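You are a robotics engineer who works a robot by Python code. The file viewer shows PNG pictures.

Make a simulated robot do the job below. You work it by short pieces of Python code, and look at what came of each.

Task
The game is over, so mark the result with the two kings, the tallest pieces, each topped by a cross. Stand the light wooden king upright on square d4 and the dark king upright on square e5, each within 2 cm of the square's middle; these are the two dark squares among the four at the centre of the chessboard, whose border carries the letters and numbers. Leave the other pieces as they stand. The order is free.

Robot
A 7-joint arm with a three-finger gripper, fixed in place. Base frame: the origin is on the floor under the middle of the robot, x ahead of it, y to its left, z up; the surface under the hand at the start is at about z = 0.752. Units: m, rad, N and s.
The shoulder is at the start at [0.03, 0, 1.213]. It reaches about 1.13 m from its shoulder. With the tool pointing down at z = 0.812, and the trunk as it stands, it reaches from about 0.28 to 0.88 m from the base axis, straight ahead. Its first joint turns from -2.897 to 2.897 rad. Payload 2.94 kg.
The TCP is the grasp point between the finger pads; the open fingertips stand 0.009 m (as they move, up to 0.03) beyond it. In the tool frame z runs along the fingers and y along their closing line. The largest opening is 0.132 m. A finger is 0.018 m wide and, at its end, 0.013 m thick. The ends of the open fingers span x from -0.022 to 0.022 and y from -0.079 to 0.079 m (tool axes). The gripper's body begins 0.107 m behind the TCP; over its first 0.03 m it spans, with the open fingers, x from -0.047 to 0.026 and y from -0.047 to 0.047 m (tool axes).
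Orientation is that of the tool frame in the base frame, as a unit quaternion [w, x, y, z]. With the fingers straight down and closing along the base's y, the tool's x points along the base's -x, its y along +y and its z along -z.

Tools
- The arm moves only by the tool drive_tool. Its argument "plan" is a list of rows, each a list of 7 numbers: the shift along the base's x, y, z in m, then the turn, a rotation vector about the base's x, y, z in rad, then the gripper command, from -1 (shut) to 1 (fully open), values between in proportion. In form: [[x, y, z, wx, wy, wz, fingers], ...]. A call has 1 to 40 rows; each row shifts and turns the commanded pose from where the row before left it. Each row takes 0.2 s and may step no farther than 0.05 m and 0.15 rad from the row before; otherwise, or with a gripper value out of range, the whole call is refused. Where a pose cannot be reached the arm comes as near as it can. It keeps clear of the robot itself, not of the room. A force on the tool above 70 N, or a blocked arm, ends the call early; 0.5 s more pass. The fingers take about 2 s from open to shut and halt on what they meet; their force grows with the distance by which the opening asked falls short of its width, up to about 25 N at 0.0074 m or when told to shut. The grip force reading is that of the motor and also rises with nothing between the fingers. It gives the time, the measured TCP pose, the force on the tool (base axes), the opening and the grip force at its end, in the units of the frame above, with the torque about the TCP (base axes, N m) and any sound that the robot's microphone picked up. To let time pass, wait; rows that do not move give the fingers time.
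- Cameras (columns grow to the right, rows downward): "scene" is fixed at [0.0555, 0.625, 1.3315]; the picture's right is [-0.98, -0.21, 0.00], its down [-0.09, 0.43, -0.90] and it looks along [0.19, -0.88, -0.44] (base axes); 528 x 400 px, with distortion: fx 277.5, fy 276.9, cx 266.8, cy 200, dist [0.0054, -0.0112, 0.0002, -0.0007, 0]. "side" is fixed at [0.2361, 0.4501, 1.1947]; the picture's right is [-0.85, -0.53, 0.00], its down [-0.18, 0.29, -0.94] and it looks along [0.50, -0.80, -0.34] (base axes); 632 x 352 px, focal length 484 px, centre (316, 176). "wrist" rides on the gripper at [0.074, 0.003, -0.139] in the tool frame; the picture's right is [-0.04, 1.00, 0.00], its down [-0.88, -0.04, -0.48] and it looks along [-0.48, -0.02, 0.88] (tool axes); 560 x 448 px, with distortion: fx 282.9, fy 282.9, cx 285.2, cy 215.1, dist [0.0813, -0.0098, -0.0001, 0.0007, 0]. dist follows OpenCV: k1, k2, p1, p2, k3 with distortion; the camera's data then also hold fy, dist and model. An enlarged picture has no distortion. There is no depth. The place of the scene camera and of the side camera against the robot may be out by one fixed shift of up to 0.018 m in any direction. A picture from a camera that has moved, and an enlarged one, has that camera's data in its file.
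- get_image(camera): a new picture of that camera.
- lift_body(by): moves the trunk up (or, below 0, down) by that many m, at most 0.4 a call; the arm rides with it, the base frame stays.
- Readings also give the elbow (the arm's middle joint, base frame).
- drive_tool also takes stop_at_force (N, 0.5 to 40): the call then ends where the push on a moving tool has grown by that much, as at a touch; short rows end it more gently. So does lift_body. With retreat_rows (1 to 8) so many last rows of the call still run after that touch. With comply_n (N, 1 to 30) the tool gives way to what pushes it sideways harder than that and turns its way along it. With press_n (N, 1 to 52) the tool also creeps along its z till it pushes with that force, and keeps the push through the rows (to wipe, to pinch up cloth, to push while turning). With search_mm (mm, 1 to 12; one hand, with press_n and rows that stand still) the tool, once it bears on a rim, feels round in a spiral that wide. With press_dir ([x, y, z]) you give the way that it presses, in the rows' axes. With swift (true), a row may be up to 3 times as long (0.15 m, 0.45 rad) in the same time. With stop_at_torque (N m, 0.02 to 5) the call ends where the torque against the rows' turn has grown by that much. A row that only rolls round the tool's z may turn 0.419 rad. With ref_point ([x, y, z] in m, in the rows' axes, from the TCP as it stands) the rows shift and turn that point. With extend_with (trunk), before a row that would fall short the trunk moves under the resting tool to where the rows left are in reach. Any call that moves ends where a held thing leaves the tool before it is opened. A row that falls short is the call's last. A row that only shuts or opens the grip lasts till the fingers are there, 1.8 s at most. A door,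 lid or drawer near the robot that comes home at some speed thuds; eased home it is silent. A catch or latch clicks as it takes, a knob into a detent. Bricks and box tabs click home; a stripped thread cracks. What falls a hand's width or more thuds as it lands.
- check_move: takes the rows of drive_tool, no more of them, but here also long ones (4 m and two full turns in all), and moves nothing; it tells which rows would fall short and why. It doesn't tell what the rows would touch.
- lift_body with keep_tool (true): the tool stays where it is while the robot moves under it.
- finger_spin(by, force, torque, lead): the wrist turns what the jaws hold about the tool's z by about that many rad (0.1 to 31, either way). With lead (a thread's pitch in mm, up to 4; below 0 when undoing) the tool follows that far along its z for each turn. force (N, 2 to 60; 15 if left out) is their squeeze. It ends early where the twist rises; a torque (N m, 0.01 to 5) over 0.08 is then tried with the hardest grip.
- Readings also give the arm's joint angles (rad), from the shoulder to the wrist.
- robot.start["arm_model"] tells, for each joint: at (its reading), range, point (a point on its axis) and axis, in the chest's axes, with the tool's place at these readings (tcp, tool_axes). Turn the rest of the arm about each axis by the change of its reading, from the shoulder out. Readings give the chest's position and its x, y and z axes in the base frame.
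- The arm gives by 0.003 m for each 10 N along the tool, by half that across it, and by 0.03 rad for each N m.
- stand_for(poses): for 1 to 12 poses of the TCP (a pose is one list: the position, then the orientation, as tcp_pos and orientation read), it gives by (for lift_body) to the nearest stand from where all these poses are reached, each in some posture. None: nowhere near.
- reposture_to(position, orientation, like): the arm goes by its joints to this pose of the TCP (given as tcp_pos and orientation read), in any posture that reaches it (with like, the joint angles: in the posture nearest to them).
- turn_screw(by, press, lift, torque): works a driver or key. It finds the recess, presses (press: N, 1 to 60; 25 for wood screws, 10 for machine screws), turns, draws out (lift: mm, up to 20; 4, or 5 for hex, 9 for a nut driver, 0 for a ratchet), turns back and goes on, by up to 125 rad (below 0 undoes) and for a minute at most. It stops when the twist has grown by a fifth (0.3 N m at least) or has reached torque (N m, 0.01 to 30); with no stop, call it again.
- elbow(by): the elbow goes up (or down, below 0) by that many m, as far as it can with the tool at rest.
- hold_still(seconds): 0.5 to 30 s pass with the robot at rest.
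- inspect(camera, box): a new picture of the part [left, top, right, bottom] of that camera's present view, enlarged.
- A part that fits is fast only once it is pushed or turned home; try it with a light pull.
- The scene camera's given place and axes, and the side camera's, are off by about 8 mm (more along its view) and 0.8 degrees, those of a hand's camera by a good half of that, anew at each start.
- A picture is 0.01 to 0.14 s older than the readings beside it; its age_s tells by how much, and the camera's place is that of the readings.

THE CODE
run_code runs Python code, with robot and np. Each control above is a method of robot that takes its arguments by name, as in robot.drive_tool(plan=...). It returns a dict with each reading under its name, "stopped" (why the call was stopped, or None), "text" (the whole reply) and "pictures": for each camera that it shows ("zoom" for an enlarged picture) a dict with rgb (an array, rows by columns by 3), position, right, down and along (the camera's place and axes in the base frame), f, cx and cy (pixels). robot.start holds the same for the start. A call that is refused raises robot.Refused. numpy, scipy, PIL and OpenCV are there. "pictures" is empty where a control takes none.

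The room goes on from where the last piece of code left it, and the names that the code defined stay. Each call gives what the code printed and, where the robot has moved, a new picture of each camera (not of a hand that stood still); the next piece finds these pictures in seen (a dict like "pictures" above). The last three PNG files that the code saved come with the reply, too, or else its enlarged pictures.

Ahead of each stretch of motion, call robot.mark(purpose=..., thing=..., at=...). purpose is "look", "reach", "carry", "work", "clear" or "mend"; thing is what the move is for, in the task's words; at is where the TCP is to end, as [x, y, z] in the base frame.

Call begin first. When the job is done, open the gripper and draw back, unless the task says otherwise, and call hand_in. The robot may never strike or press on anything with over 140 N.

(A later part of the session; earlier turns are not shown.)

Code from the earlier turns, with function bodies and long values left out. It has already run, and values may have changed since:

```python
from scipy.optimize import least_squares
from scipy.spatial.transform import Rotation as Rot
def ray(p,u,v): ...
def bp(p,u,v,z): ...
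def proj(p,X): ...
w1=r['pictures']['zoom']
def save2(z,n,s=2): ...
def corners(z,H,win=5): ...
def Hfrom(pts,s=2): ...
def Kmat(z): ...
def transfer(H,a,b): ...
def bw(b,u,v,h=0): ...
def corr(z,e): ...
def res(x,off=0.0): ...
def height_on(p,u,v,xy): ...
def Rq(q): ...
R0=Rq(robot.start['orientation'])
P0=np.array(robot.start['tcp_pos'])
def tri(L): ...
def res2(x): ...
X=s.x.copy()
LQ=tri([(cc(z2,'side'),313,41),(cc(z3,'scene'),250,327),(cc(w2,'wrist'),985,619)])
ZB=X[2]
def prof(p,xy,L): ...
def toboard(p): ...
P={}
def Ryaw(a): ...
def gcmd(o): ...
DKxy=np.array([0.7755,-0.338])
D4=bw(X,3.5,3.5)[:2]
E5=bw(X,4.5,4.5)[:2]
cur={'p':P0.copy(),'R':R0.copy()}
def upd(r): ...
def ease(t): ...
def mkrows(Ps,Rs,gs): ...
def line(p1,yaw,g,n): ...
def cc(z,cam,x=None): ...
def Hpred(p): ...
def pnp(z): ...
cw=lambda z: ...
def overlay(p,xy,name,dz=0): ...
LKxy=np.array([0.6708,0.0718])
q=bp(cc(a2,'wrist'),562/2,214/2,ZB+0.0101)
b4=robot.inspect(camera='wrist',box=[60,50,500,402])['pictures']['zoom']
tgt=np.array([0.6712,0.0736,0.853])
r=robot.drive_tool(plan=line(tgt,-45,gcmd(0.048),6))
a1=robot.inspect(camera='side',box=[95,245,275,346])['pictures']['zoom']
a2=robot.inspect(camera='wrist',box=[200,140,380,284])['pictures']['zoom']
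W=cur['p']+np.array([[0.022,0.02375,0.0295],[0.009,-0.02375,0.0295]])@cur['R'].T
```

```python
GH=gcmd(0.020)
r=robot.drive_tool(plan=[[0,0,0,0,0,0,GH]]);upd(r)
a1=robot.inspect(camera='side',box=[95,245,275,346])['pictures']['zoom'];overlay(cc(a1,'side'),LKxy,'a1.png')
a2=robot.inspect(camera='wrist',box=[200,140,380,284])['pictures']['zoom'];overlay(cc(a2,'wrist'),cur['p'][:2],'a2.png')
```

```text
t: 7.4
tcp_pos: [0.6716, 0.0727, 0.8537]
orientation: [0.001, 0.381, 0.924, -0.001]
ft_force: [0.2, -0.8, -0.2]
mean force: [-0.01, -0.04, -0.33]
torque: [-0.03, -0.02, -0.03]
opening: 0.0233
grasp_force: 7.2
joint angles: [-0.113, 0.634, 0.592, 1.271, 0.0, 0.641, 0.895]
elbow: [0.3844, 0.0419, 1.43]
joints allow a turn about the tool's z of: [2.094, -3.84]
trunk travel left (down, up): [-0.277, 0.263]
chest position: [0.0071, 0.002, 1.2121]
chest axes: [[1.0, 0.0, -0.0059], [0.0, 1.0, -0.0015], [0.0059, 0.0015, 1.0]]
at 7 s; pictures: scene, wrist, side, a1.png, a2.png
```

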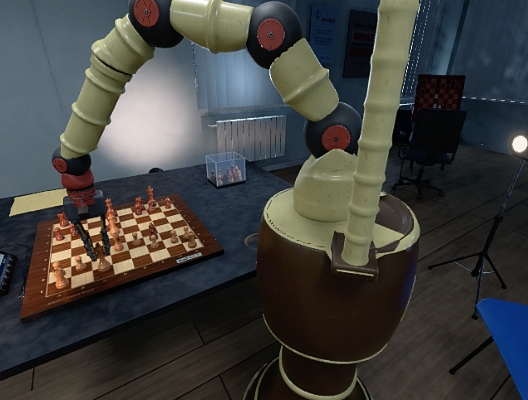

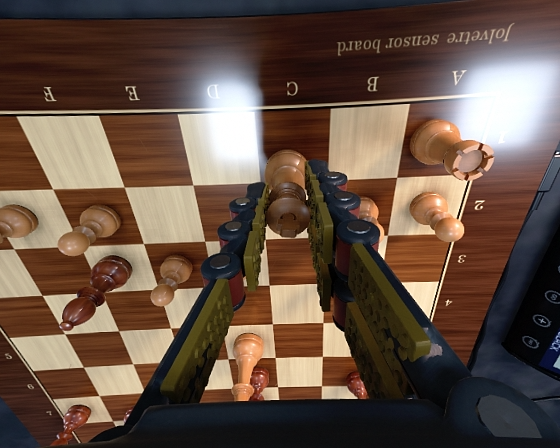

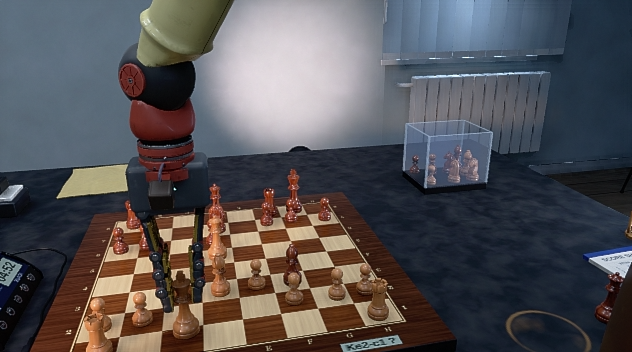

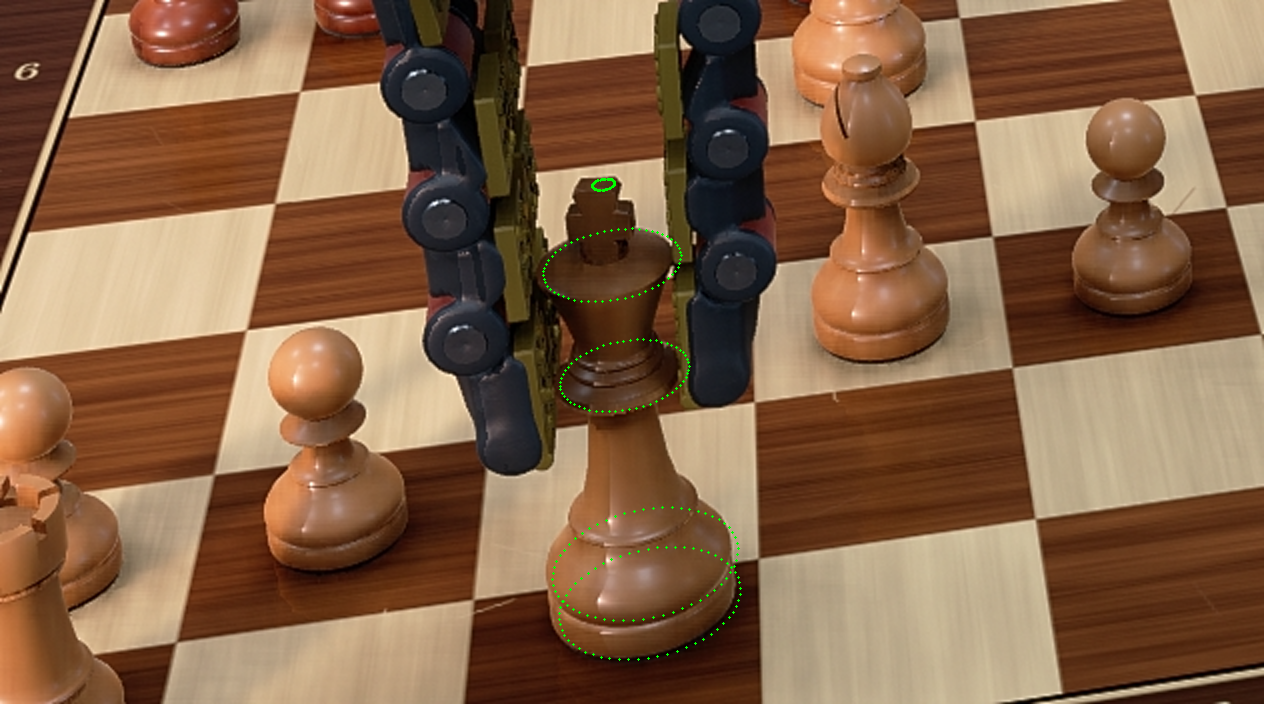

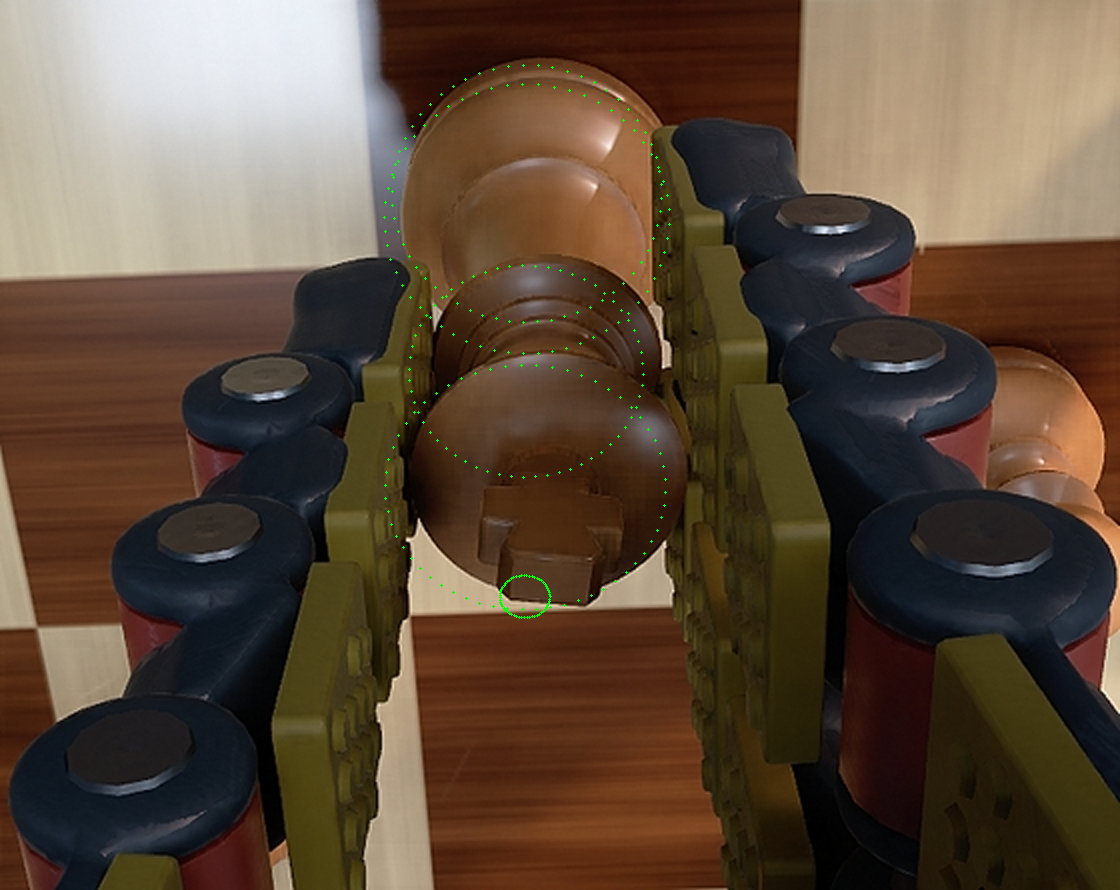

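```python
ZG=cur['p'][2]
def seg(t,a,b): return ease(float(np.clip((t-a)/(b-a),0,1)))
def arc(p1,ztop,yaw,g,n,up,lat,dn,rot=None):
    p0=cur['p'];p1=np.array(p1);w=Rot.from_matrix(Ryaw(yaw)@cur['R'].T).as_rotvec();Ps=[];Rs=[]
    for i in range(1,n+1):
        xy=p0[:2]+seg(i,*lat)*(p1[:2]-p0[:2])
        z=p0[2]+seg(i,*up)*(ztop-p0[2])+seg(i,*dn)*(p1[2]-ztop)
        Ps.append(np.r_[xy,z]);Rs.append(Rot.from_rotvec(seg(i,*(rot or lat))*w).as_matrix()@cur['R'])
    return mkrows(Ps,Rs,[g]*n),np.array(Ps)
rows,Ps=arc(np.r_[D4,ZG+0.085],ZG+0.102,-45,GH,12,(0,6),(3,11),(9,12))
for q in Ps: print(round(q[2]-ZG,3),[round(float(np.linalg.norm(q[:2]-o)),3) for o in(P['Bd3'][0][:2],LQ[0][:2],np.array([0.740,0.0885]))])
robot.mark(purpose='carry',thing='light wooden king to d4',at=[float(D4[0]),float(D4[1]),float(ZG)])
r=robot.drive_tool(plan=rows);upd(r)
a1=robot.inspect(camera='side',box=[90,160,350,305])['pictures']['zoom'];overlay(cc(a1,'side'),cur['p'][:2],'a1.png',cur['p'][2]-ZG)
a2=robot.inspect(camera='wrist',box=[200,140,380,284])['pictures']['zoom'];overlay(cc(a2,'wrist'),cur['p'][:2],'a2.png',cur['p'][2]-ZG)
```

```text
0.008 [0.099, 0.204, 0.07]
0.026 [0.099, 0.204, 0.07]
0.051 [0.099, 0.204, 0.07]
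0.076 [0.093, 0.198, 0.069]
0.094 [0.076, 0.18, 0.069]
0.102 [0.052, 0.156, 0.076]
0.102 [0.028, 0.128, 0.091]
0.102 [0.021, 0.1, 0.112]
0.102 [0.038, 0.075, 0.132]
0.098 [0.054, 0.059, 0.148]
0.089 [0.06, 0.052, 0.154]
0.085 [0.06, 0.052, 0.154]
t: 10.7
tcp_pos: [0.7397, -0.0642, 0.9376]
orientation: [0.001, 0.381, 0.924, -0.001]
ft_force: [0.2, -0.5, -0.7]
torque: [-0.01, 0.0, 0.02]
opening: 0.0233
grasp_force: 6.9
joint angles: [0.091, 0.679, 0.457, 1.126, 0.002, 0.871, 0.691]
elbow: [0.3867, -0.032, 1.4439]
joints allow a turn about the tool's z of: [2.269, -3.665]
trunk travel left (down, up): [-0.277, 0.263]
chest position: [0.0075, 0.0006, 1.2115]
chest axes: [[1.0, 0.0, -0.0064], [0.0, 1.0, -0.0004], [0.0064, 0.0004, 1.0]]
at 11 s; pictures: scene, wrist, side, a1.png, a2.png
```

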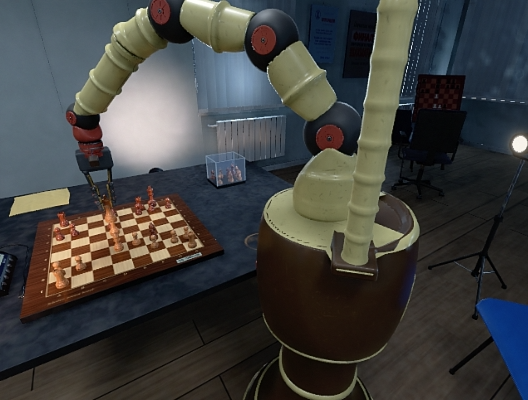

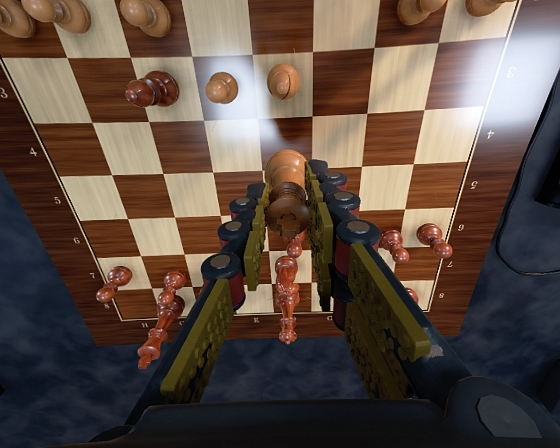

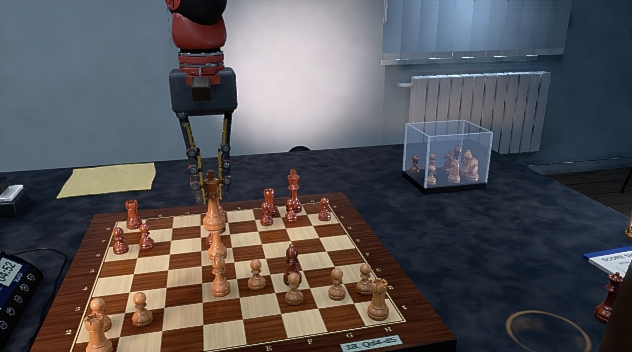

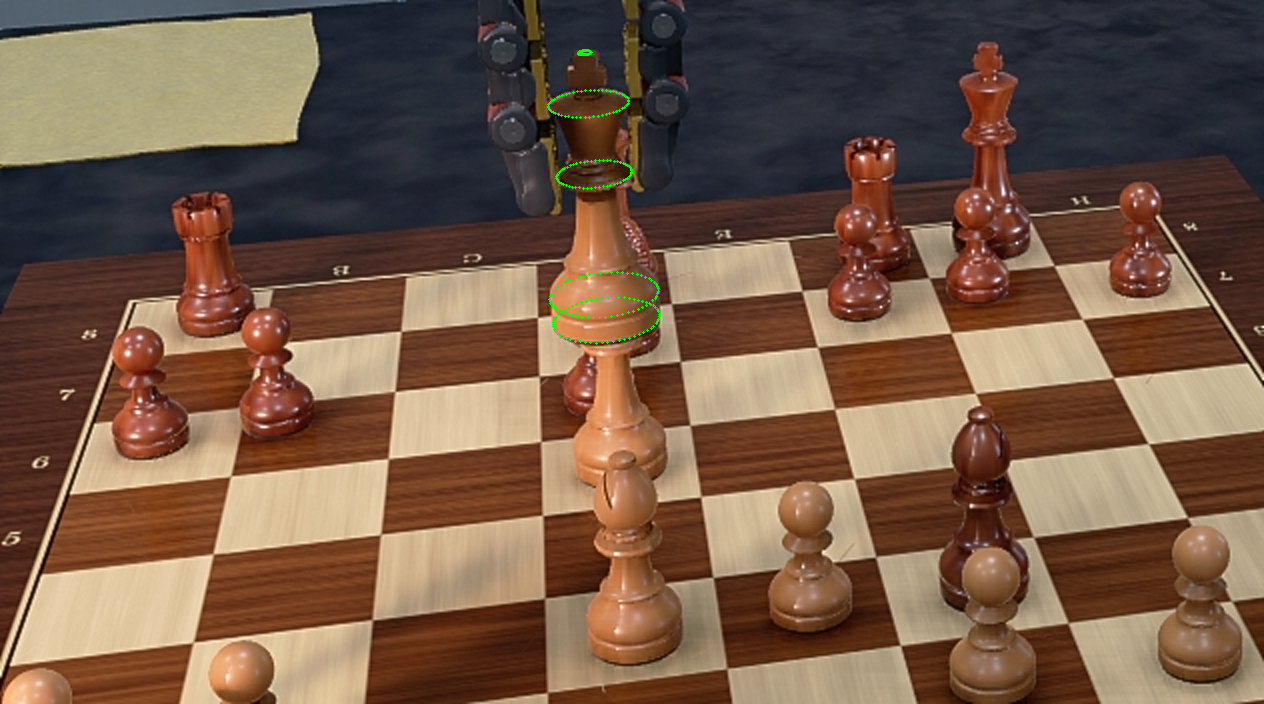

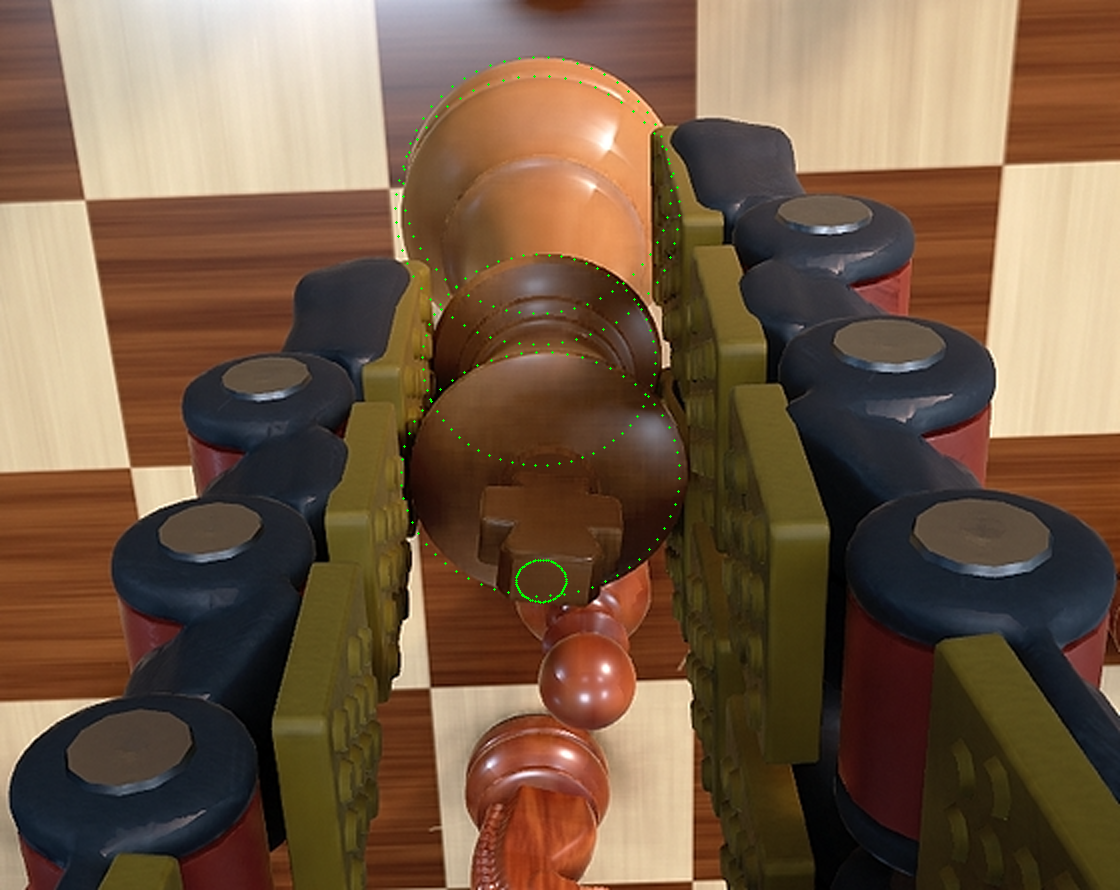

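```python
r=robot.drive_tool(plan=line(np.r_[D4+[-0.001,0.001],ZG+0.005],-45,GH,6));upd(r)
if r['stopped'] is None:
    dz=(ZG-0.002-cur['p'][2])/4
    r=robot.drive_tool(plan=[[0,0,float(dz),0,0,0,GH]]*4,stop_at_force=2.0);upd(r)
a1=robot.inspect(camera='side',box=[130,195,310,296])['pictures']['zoom'];overlay(cc(a1,'side'),cur['p'][:2],'a1.png')
a2=robot.inspect(camera='wrist',box=[200,120,380,264])['pictures']['zoom'];overlay(cc(a2,'wrist'),cur['p'][:2],'a2.png')
```

```text
t: 12.3
tcp_pos: [0.7398, -0.0641, 0.8593]
orientation: [0.0, 0.386, 0.923, 0.006]
ft_force: [0.0, -0.8, -0.6]
torque: [0.03, 0.01, -0.01]
opening: 0.0233
grasp_force: 6.9
joint angles: [0.096, 0.785, 0.49, 1.086, 0.016, 0.771, 0.684]
elbow: [0.4089, -0.0391, 1.3961]
joints allow a turn about the tool's z of: [2.269, -3.665]
trunk travel left (down, up): [-0.277, 0.263]
chest position: [0.0077, 0.0006, 1.2115]
chest axes: [[1.0, 0.0, -0.0066], [0.0, 1.0, -0.0004], [0.0066, 0.0004, 1.0]]
t: 13.8
tcp_pos: [0.74, -0.0638, 0.8522]
orientation: [0.001, 0.386, 0.923, 0.006]
ft_force: [-0.8, -0.7, -1.0]
torque: [-0.01, -0.04, 0.01]
opening: 0.0233
grasp_force: 6.0
joint angles: [0.094, 0.794, 0.492, 1.082, 0.016, 0.764, 0.684]
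elbow: [0.4138, -0.0372, 1.3907]
joints allow a turn about the tool's z of: [2.269, -3.665]
trunk travel left (down, up): [-0.277, 0.263]
chest position: [0.0076, 0.0006, 1.2115]
chest axes: [[1.0, 0.0, -0.0065], [0.0, 1.0, -0.0004], [0.0065, 0.0004, 1.0]]
stopped in row 4: the force on the tool changed by as much as was asked; the commanded pose now lies on the row's line, as far along as the tool got
at 14 s; pictures: scene, wrist, side, a1.png, a2.png
```

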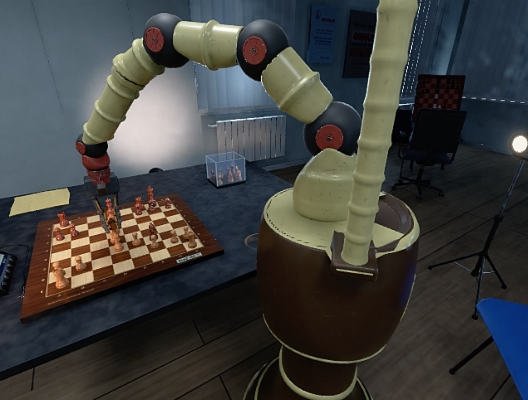

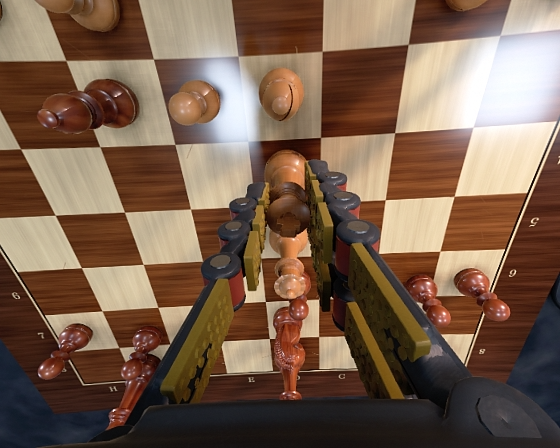

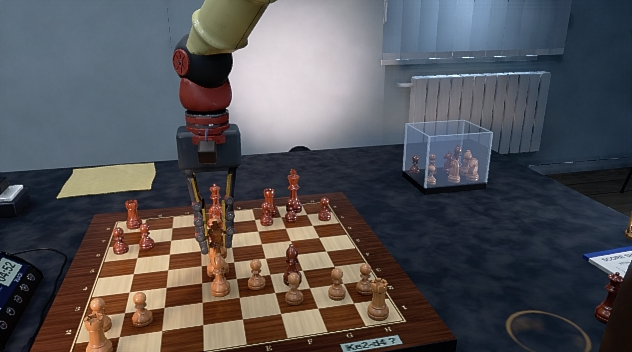

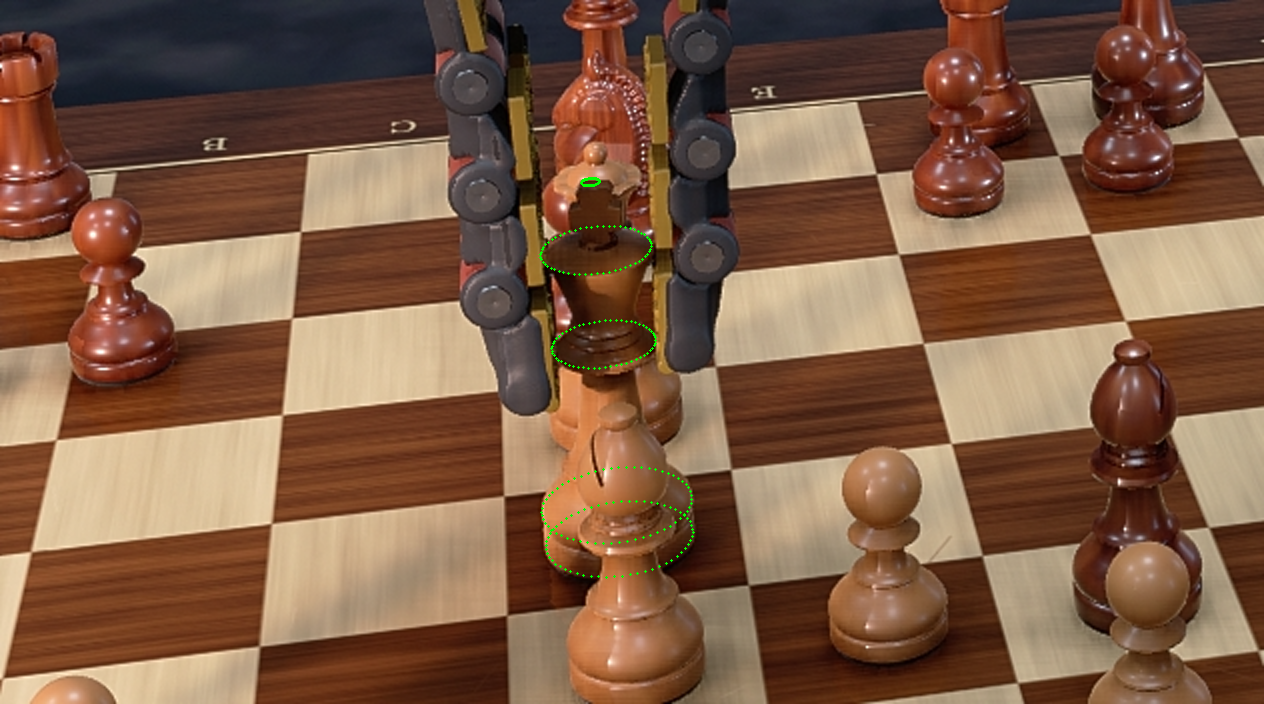

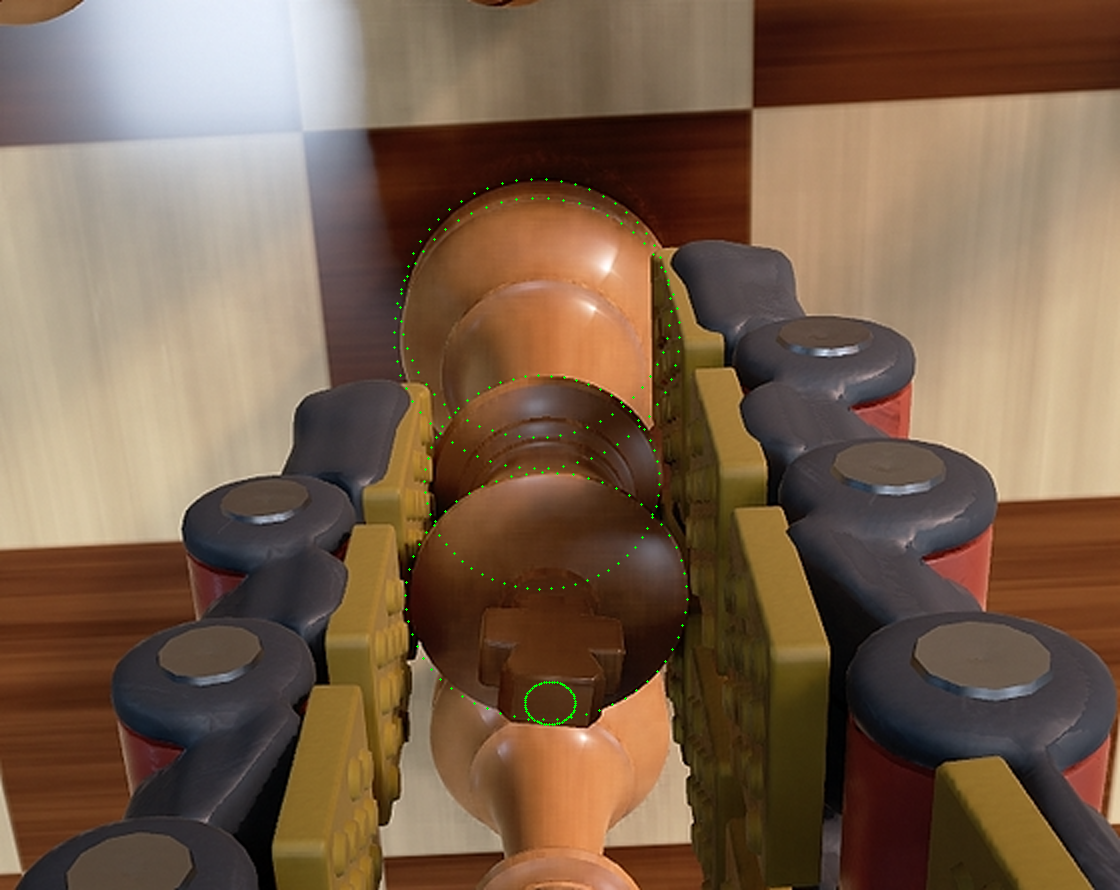

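```python
GO=gcmd(0.044)
up=np.r_[cur['p'][:2],0.918]
robot.mark(purpose='clear',thing='light wooden king',at=up.tolist())
r=robot.drive_tool(plan=[[0,0,0,0,0,0,GO]]+line(up,-45,GO,5));upd(r)
if r['stopped'] is None:
    robot.mark(purpose='reach',thing='dark king',at=[float(DKxy[0]),float(DKxy[1]),0.853])
    rows,Ps=arc(np.r_[DKxy,0.913],0.928,45,GO,16,(0,6),(0,16),(10,16))
    r=robot.drive_tool(plan=rows);upd(r)
a1=robot.inspect(camera='side',box=[215,135,375,225])['pictures']['zoom'];overlay(cc(a1,'side'),DKxy,'a1.png')
a2=robot.inspect(camera='wrist',box=[180,100,400,276])['pictures']['zoom'];overlay(cc(a2,'wrist'),DKxy,'a2.png')
```

```text
t: 16.2
tcp_pos: [0.7404, -0.064, 0.9171]
orientation: [-0.002, 0.38, 0.925, -0.001]
ft_force: [0.1, -0.3, -0.6]
torque: [-0.01, 0.0, -0.01]
opening: 0.0445
grasp_force: 0.0
joint angles: [0.089, 0.707, 0.464, 1.115, -0.002, 0.852, 0.693]
elbow: [0.3942, -0.0355, 1.4332]
joints allow a turn about the tool's z of: [2.269, -3.665]
trunk travel left (down, up): [-0.277, 0.263]
chest position: [0.0075, 0.0007, 1.2115]
chest axes: [[1.0, 0.0, -0.0065], [0.0, 1.0, -0.0004], [0.0065, 0.0004, 1.0]]
t: 20.6
tcp_pos: [0.7739, -0.3382, 0.9146]
orientation: [0.002, -0.383, 0.924, 0.002]
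ft_force: [-0.1, -0.4, 0.0]
torque: [0.0, 0.02, 0.01]
opening: 0.0445
grasp_force: 0.0
joint angles: [0.429, 1.066, 0.246, 0.724, 0.005, 1.098, -1.216]
elbow: [0.4155, -0.1754, 1.3363]
joints allow a turn about the tool's z of: [4.189, -1.745]
trunk travel left (down, up): [-0.277, 0.263]
chest position: [0.0073, -0.0013, 1.2119]
chest axes: [[1.0, 0.0, -0.0067], [0.0, 1.0, 0.0018], [0.0067, -0.0018, 1.0]]
at 21 s; pictures: scene, wrist, side, a1.png, a2.png
```

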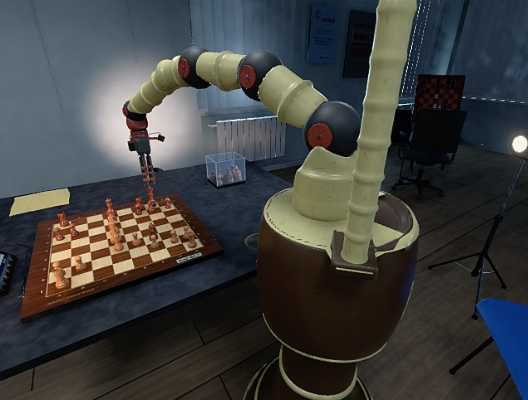

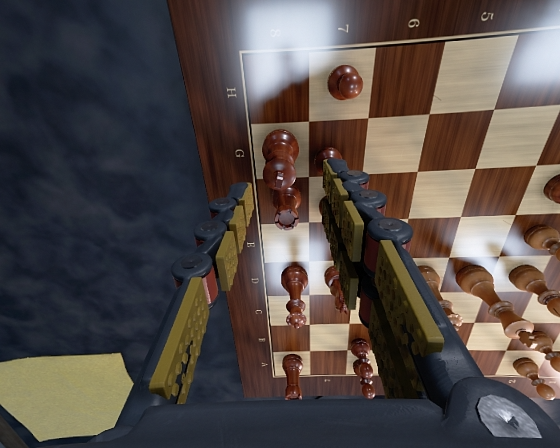

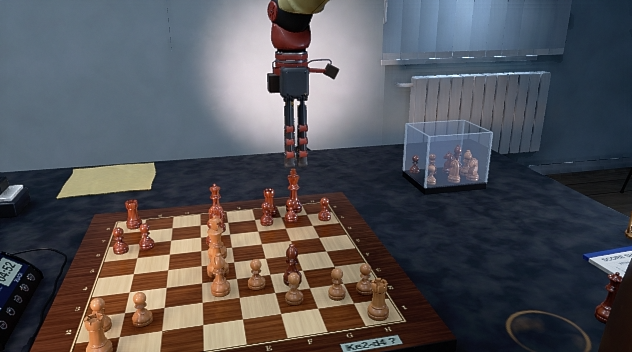

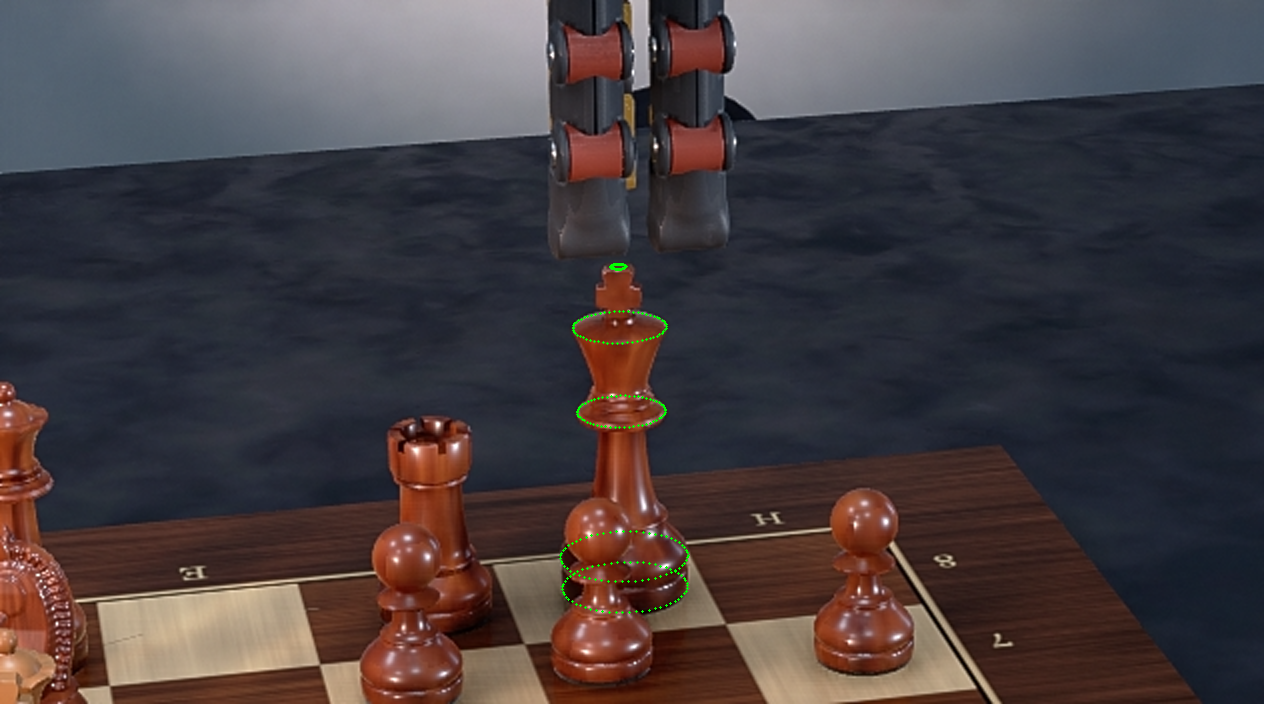

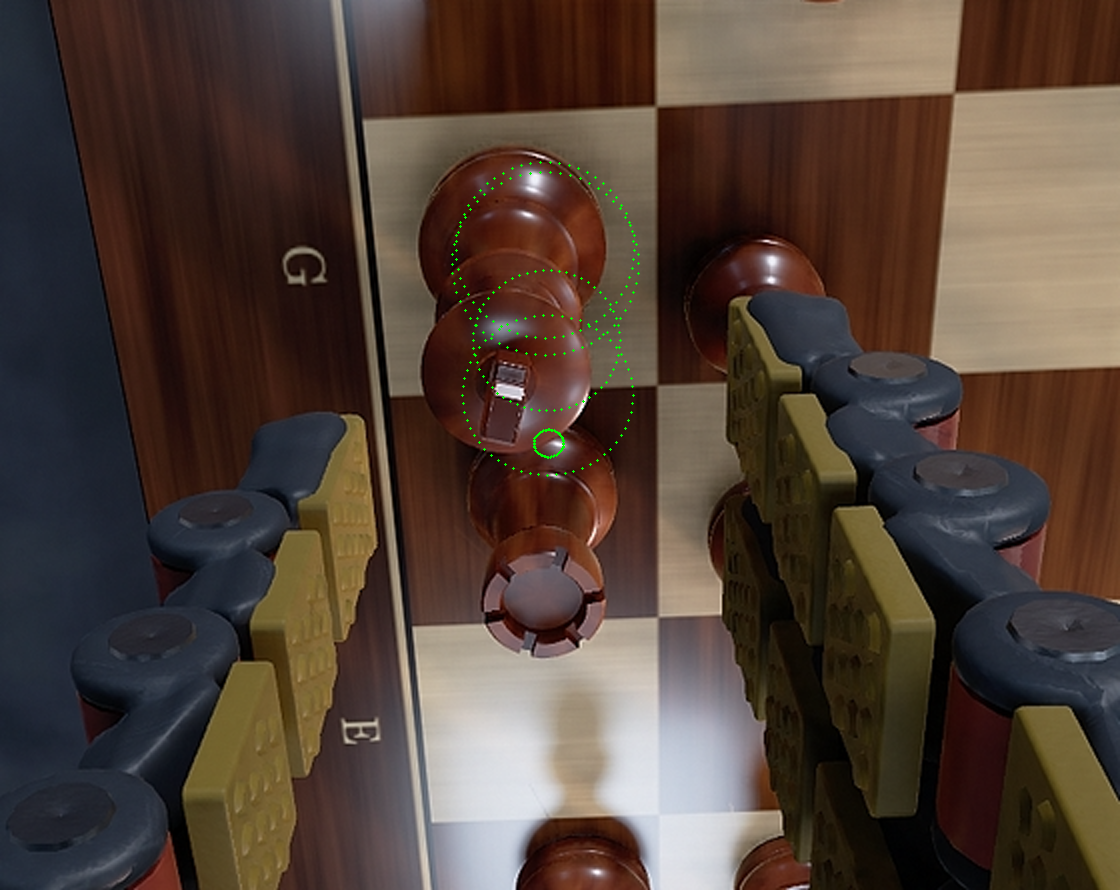

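```python
b4=robot.inspect(camera='wrist',box=[200,30,560,318])['pictures']['zoom']
ptsd={(7,7):(656,106),(7,6):(954,93),(6,7):(658,383),(5,7):(659,616),(4,7):(660,814)}
p=cc(a2,'wrist');K=np.array(list(ptsd.keys()));V=np.array(list(ptsd.values()))/2
s=least_squares(lambda e:np.r_[((proj(corr(p,e),bw(X,K[:,0],K[:,1]))-V)/0.5).ravel(),e[:3]/0.005,e[3:]/0.005],np.zeros(6));print(s.x.round(4),s.cost)
def pnp(z,e0=np.zeros(6)):
    p=cc(z,'wrist');o,_=corners(z,Hpred(corr(p,e0)),4)
    K=np.array(list(o.keys()));V=np.array(list(o.values()))+0.5
    W=bw(X,K[:,0],K[:,1])
    s=least_squares(lambda e:np.r_[((proj(corr(p,e),W)-V)/0.2).ravel(),e[:3]/0.005,e[3:]/0.005],e0);print('pnp',len(o),s.x.round(4),s.cost)
    return s.x
ew=pnp(b4,s.x)
for n,u,v,h in(('crown',506,371,0.0763),('base',512,247,0.0101)):
    print(n,'board frame',bp(cw(a2),u/2,v/2,ZB+h),'robot frame',bp(p,u/2,v/2,ZB+h-ew[2]))
tcp_true=cw(a2)['position']+Rot.from_rotvec(ew[3:]).as_matrix()@(cur['p']-p['position']);print('tcp in board fit',tcp_true,tcp_true-cur['p'])
for c in(cur['p'],tcp_true):
    W=c+np.array([[0.022,0.030,0.0295],[-0.022,0.030,0.0295]])@cur['R'].T
    print((proj(cc(a1,'side'),W)*2).round().tolist())
```

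```text
[-0.0024  0.0075  0.0012  0.0007 -0.0005 -0.0031] 2.722602496455505
pnp 9 [-0.0018  0.0075  0.0006  0.0008  0.0016 -0.0022] 3.622815565565813
crown board frame [ 0.77471699 -0.33751505  0.85354022] robot frame [ 0.77678474 -0.34507788  0.85296237]
base board frame [ 0.77492505 -0.33731321  0.78734022] robot frame [ 0.7770973  -0.344933    0.78676237]
tcp in board fit [ 0.77196461 -0.33066855  0.91513297] [-0.00193539  0.00753145  0.00053297]
[[728.0, 244.0], [560.0, 257.0]]
[[719.0, 252.0], [549.0, 264.0]]
at 21 s; pictures: 057_zoom.png
```

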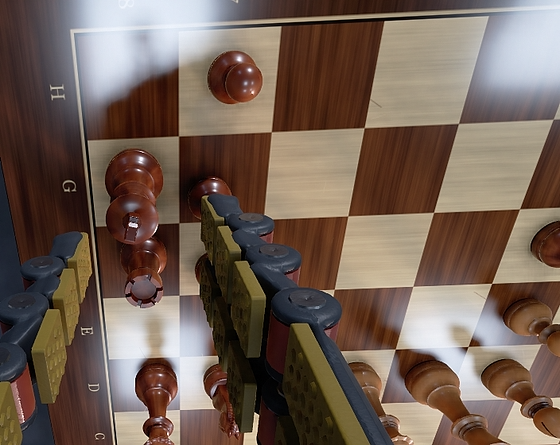

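```python
c0=cc(w1,'wrist');CT={k:R0.T@c0[k] for k in('right','down','along')};CT['position']=R0.T@(c0['position']-P0);print(CT)
def ct(z):
    o=dict(z)
    for k in('right','down','along'):o[k]=cur['R']@CT[k]
    o['position']=cur['p']+cur['R']@CT['position'];return o
print(ct(a2)['position']-cc(a2,'wrist')['position'])
for n,u,v,h in(('crown',506,371,0.0763),('base',512,247,0.0101)):
    q=bp(ct(a2),u/2,v/2,ZB+h);print(n,q,cur['R'].T@(q-cur['p']))
pw=cw(a2);Rt=np.c_[pw['right'],pw['down'],pw['along']]@np.c_[CT['right'],CT['down'],CT['along']].T
tcp_true=pw['position']-Rt@CT['position'];print(tcp_true,tcp_true-cur['p'],Rot.from_matrix(Rt@cur['R'].T).as_rotvec())
W=tcp_true+np.array([[0.022,0.030,0.0295],[-0.022,0.030,0.0295]])@Rt.T
print((proj(cc(a1,'side'),W)*2).round().tolist())
```

```text
{'right': array([-4.25228066e-02,  9.99146575e-01, -8.38097233e-04]), 'down': array([-0.87804216, -0.03785841, -0.47708962]), 'along': array([-0.4766787 , -0.01949673,  0.87883753]), 'position': array([ 0.0749913 ,  0.001692  , -0.13551333])}
[-0.00041984  0.0008135  -0.00132647]
crown [ 0.776057   -0.34373431  0.85354022] [ 0.0027098  -0.00556944  0.06103455]
base [ 0.77652937 -0.34317168  0.78734022] [ 0.00232386 -0.00564918  0.12723745]
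[ 0.77225004 -0.33209653  0.91616536] [-0.00164996  0.00610347  0.00156536] [-0.00401796  0.00232128 -0.00152083]
[[721.0, 246.0], [551.0, 259.0]]
at 21 s; pictures: none, as the robot has not moved
```

```python
tgt=np.array([0.7762,-0.3436,0.8526])
robot.mark(purpose='reach',thing='dark king',at=tgt.tolist())
rows,Ps=arc(tgt,cur['p'][2],45,GO,6,(0,1),(0,4),(0,6))
r=robot.drive_tool(plan=rows);upd(r)
a1=robot.inspect(camera='side',box=[235,155,355,223])['pictures']['zoom'];overlay(cc(a1,'side'),DKxy,'a1.png')
a2=robot.inspect(camera='wrist',box=[200,140,380,284])['pictures']['zoom'];overlay(ct(a2),cur['p'][:2],'a2.png')
```

```text
t: 22.2
tcp_pos: [0.7765, -0.3431, 0.8522]
orientation: [-0.002, -0.383, 0.924, -0.002]
ft_force: [-0.8, -1.0, -0.2]
torque: [-0.02, 0.01, -0.02]
opening: 0.0445
grasp_force: 0.1
joint angles: [0.431, 1.171, 0.244, 0.668, -0.003, 1.051, -1.215]
elbow: [0.4227, -0.1803, 1.2943]
joints allow a turn about the tool's z of: [4.189, -1.745]
trunk travel left (down, up): [-0.277, 0.263]
chest position: [0.0075, -0.0015, 1.2119]
chest axes: [[1.0, 0.0, -0.0068], [0.0, 1.0, 0.0019], [0.0068, -0.0019, 1.0]]
at 22 s; pictures: scene, wrist, side, a1.png, a2.png
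```

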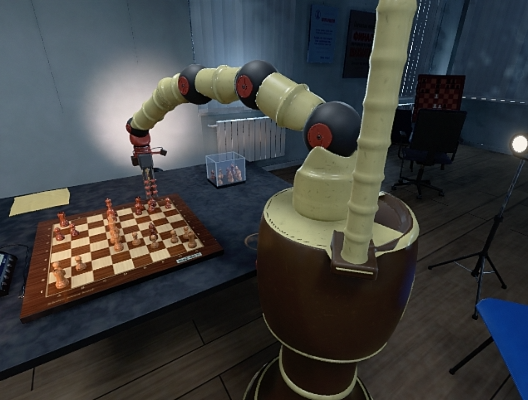

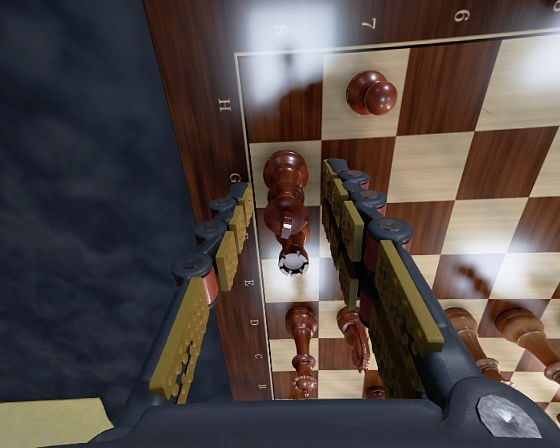

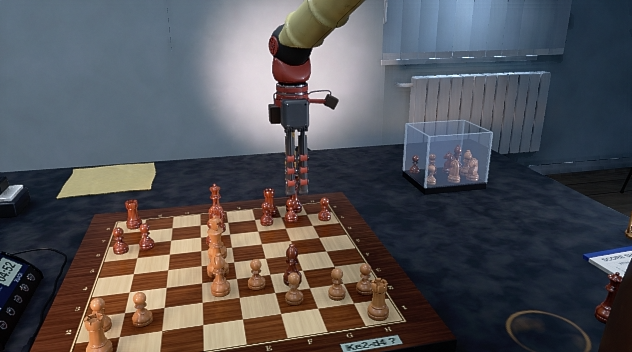

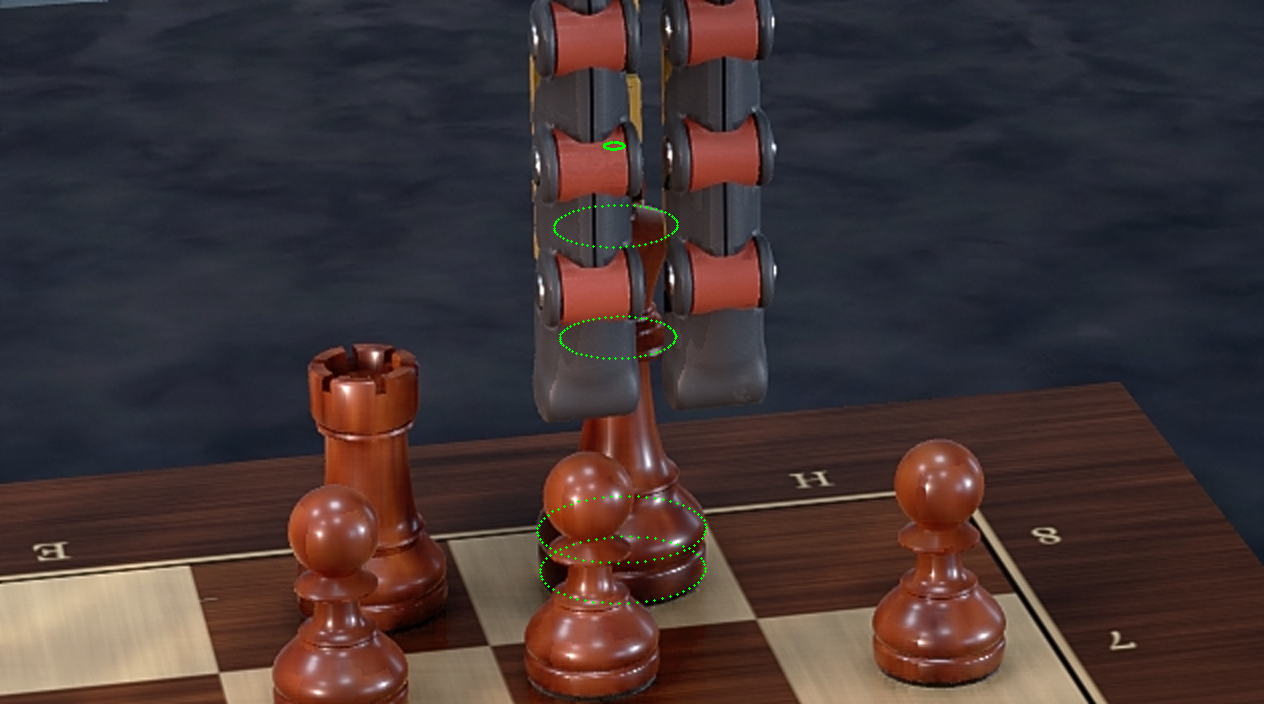

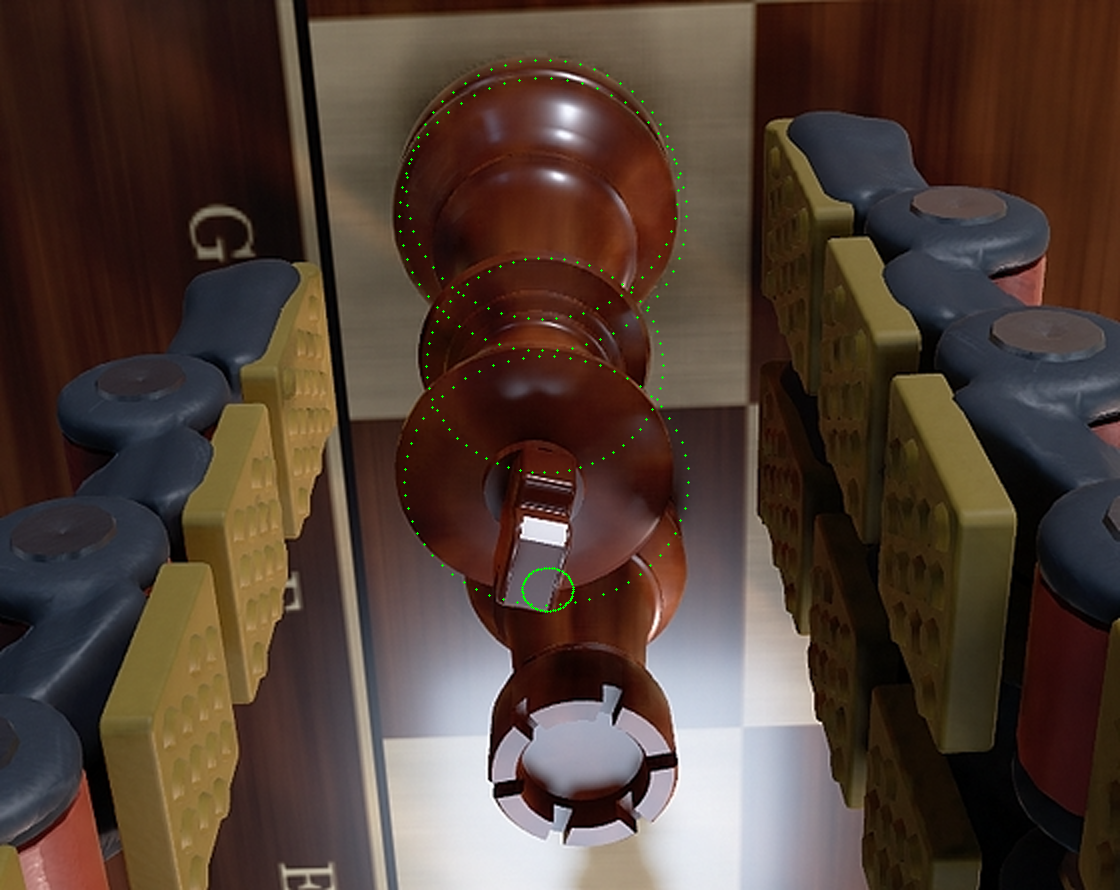

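```python
r=robot.drive_tool(plan=[[0,0,0,0,0,0,GH]]);upd(r)
ZG2=cur['p'][2];E5r=E5+[0.0,-0.0025]
if 0.0215<r['opening']<0.0255 and r['grasp_force']>4:
    robot.mark(purpose='carry',thing='dark king to e5',at=[float(E5r[0]),float(E5r[1]),float(ZG2)])
    rows,Ps=arc(np.r_[E5r,ZG2+0.055],ZG2+0.08,45,GH,13,(0,5),(3,13),(9,13))
    r=robot.drive_tool(plan=rows);upd(r)
a1=robot.inspect(camera='side',box=[130,150,370,285])['pictures']['zoom'];overlay(cc(a1,'side'),cur['p'][:2],'a1.png',cur['p'][2]-ZG2)
a2=robot.inspect(camera='wrist',box=[200,140,380,284])['pictures']['zoom'];overlay(ct(a2),cur['p'][:2],'a2.png',cur['p'][2]-ZG2)
b4=robot.inspect(camera='wrist',box=[60,20,500,372])['pictures']['zoom']
def true_tcp(z):
    e=pnp(z);pw=corr(cc(z,'wrist'),e);Rt=np.c_[pw['right'],pw['down'],pw['along']]@np.c_[CT['right'],CT['down'],CT['along']].T
    return pw['position']-Rt@CT['position']
try:
    t=true_tcp(b4);print(t,t-cur['p'],toboard(t))
except Exception as ex: print(ex)
```

```text
t: 23.1
tcp_pos: [0.777, -0.3436, 0.852]
orientation: [-0.002, -0.383, 0.924, -0.002]
ft_force: [-0.2, -0.8, 0.7]
mean force: [0.17, -0.17, -0.08]
torque: [0.04, 0.01, -0.01]
opening: 0.0235
grasp_force: 4.8
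joint angles: [0.431, 1.176, 0.241, 0.663, -0.002, 1.054, -1.215]
elbow: [0.4239, -0.1813, 1.2936]
joints allow a turn about the tool's z of: [4.189, -1.745]
trunk travel left (down, up): [-0.277, 0.263]
chest position: [0.0074, -0.0015, 1.2119]
chest axes: [[1.0, 0.0, -0.0068], [0.0, 1.0, 0.002], [0.0068, -0.002, 1.0]]
t: 26.9
tcp_pos: [0.7401, -0.1453, 0.9077]
orientation: [-0.002, -0.383, 0.924, -0.001]
ft_force: [0.8, 0.1, -0.4]
torque: [0.01, 0.01, -0.01]
opening: 0.0235
grasp_force: 6.9
joint angles: [0.202, 0.756, 0.443, 1.08, -0.002, 0.859, -0.984]
elbow: [0.4006, -0.0769, 1.4201]
joints allow a turn about the tool's z of: [3.84, -1.92]
trunk travel left (down, up): [-0.277, 0.263]
chest position: [0.0069, -0.0002, 1.2116]
chest axes: [[1.0, 0.0, -0.0065], [0.0, 1.0, 0.0003], [0.0065, -0.0003, 1.0]]
OpenCV(4.12.0) /io/opencv/modules/calib3d/src/fundam.cpp:390: error: (-28:Unknown error code -28) The input arrays should have at least 4 corresponding point sets to calculate Homography in function 'findHomography'
at 27 s; pictures: scene, wrist, side, a1.png, a2.png
```

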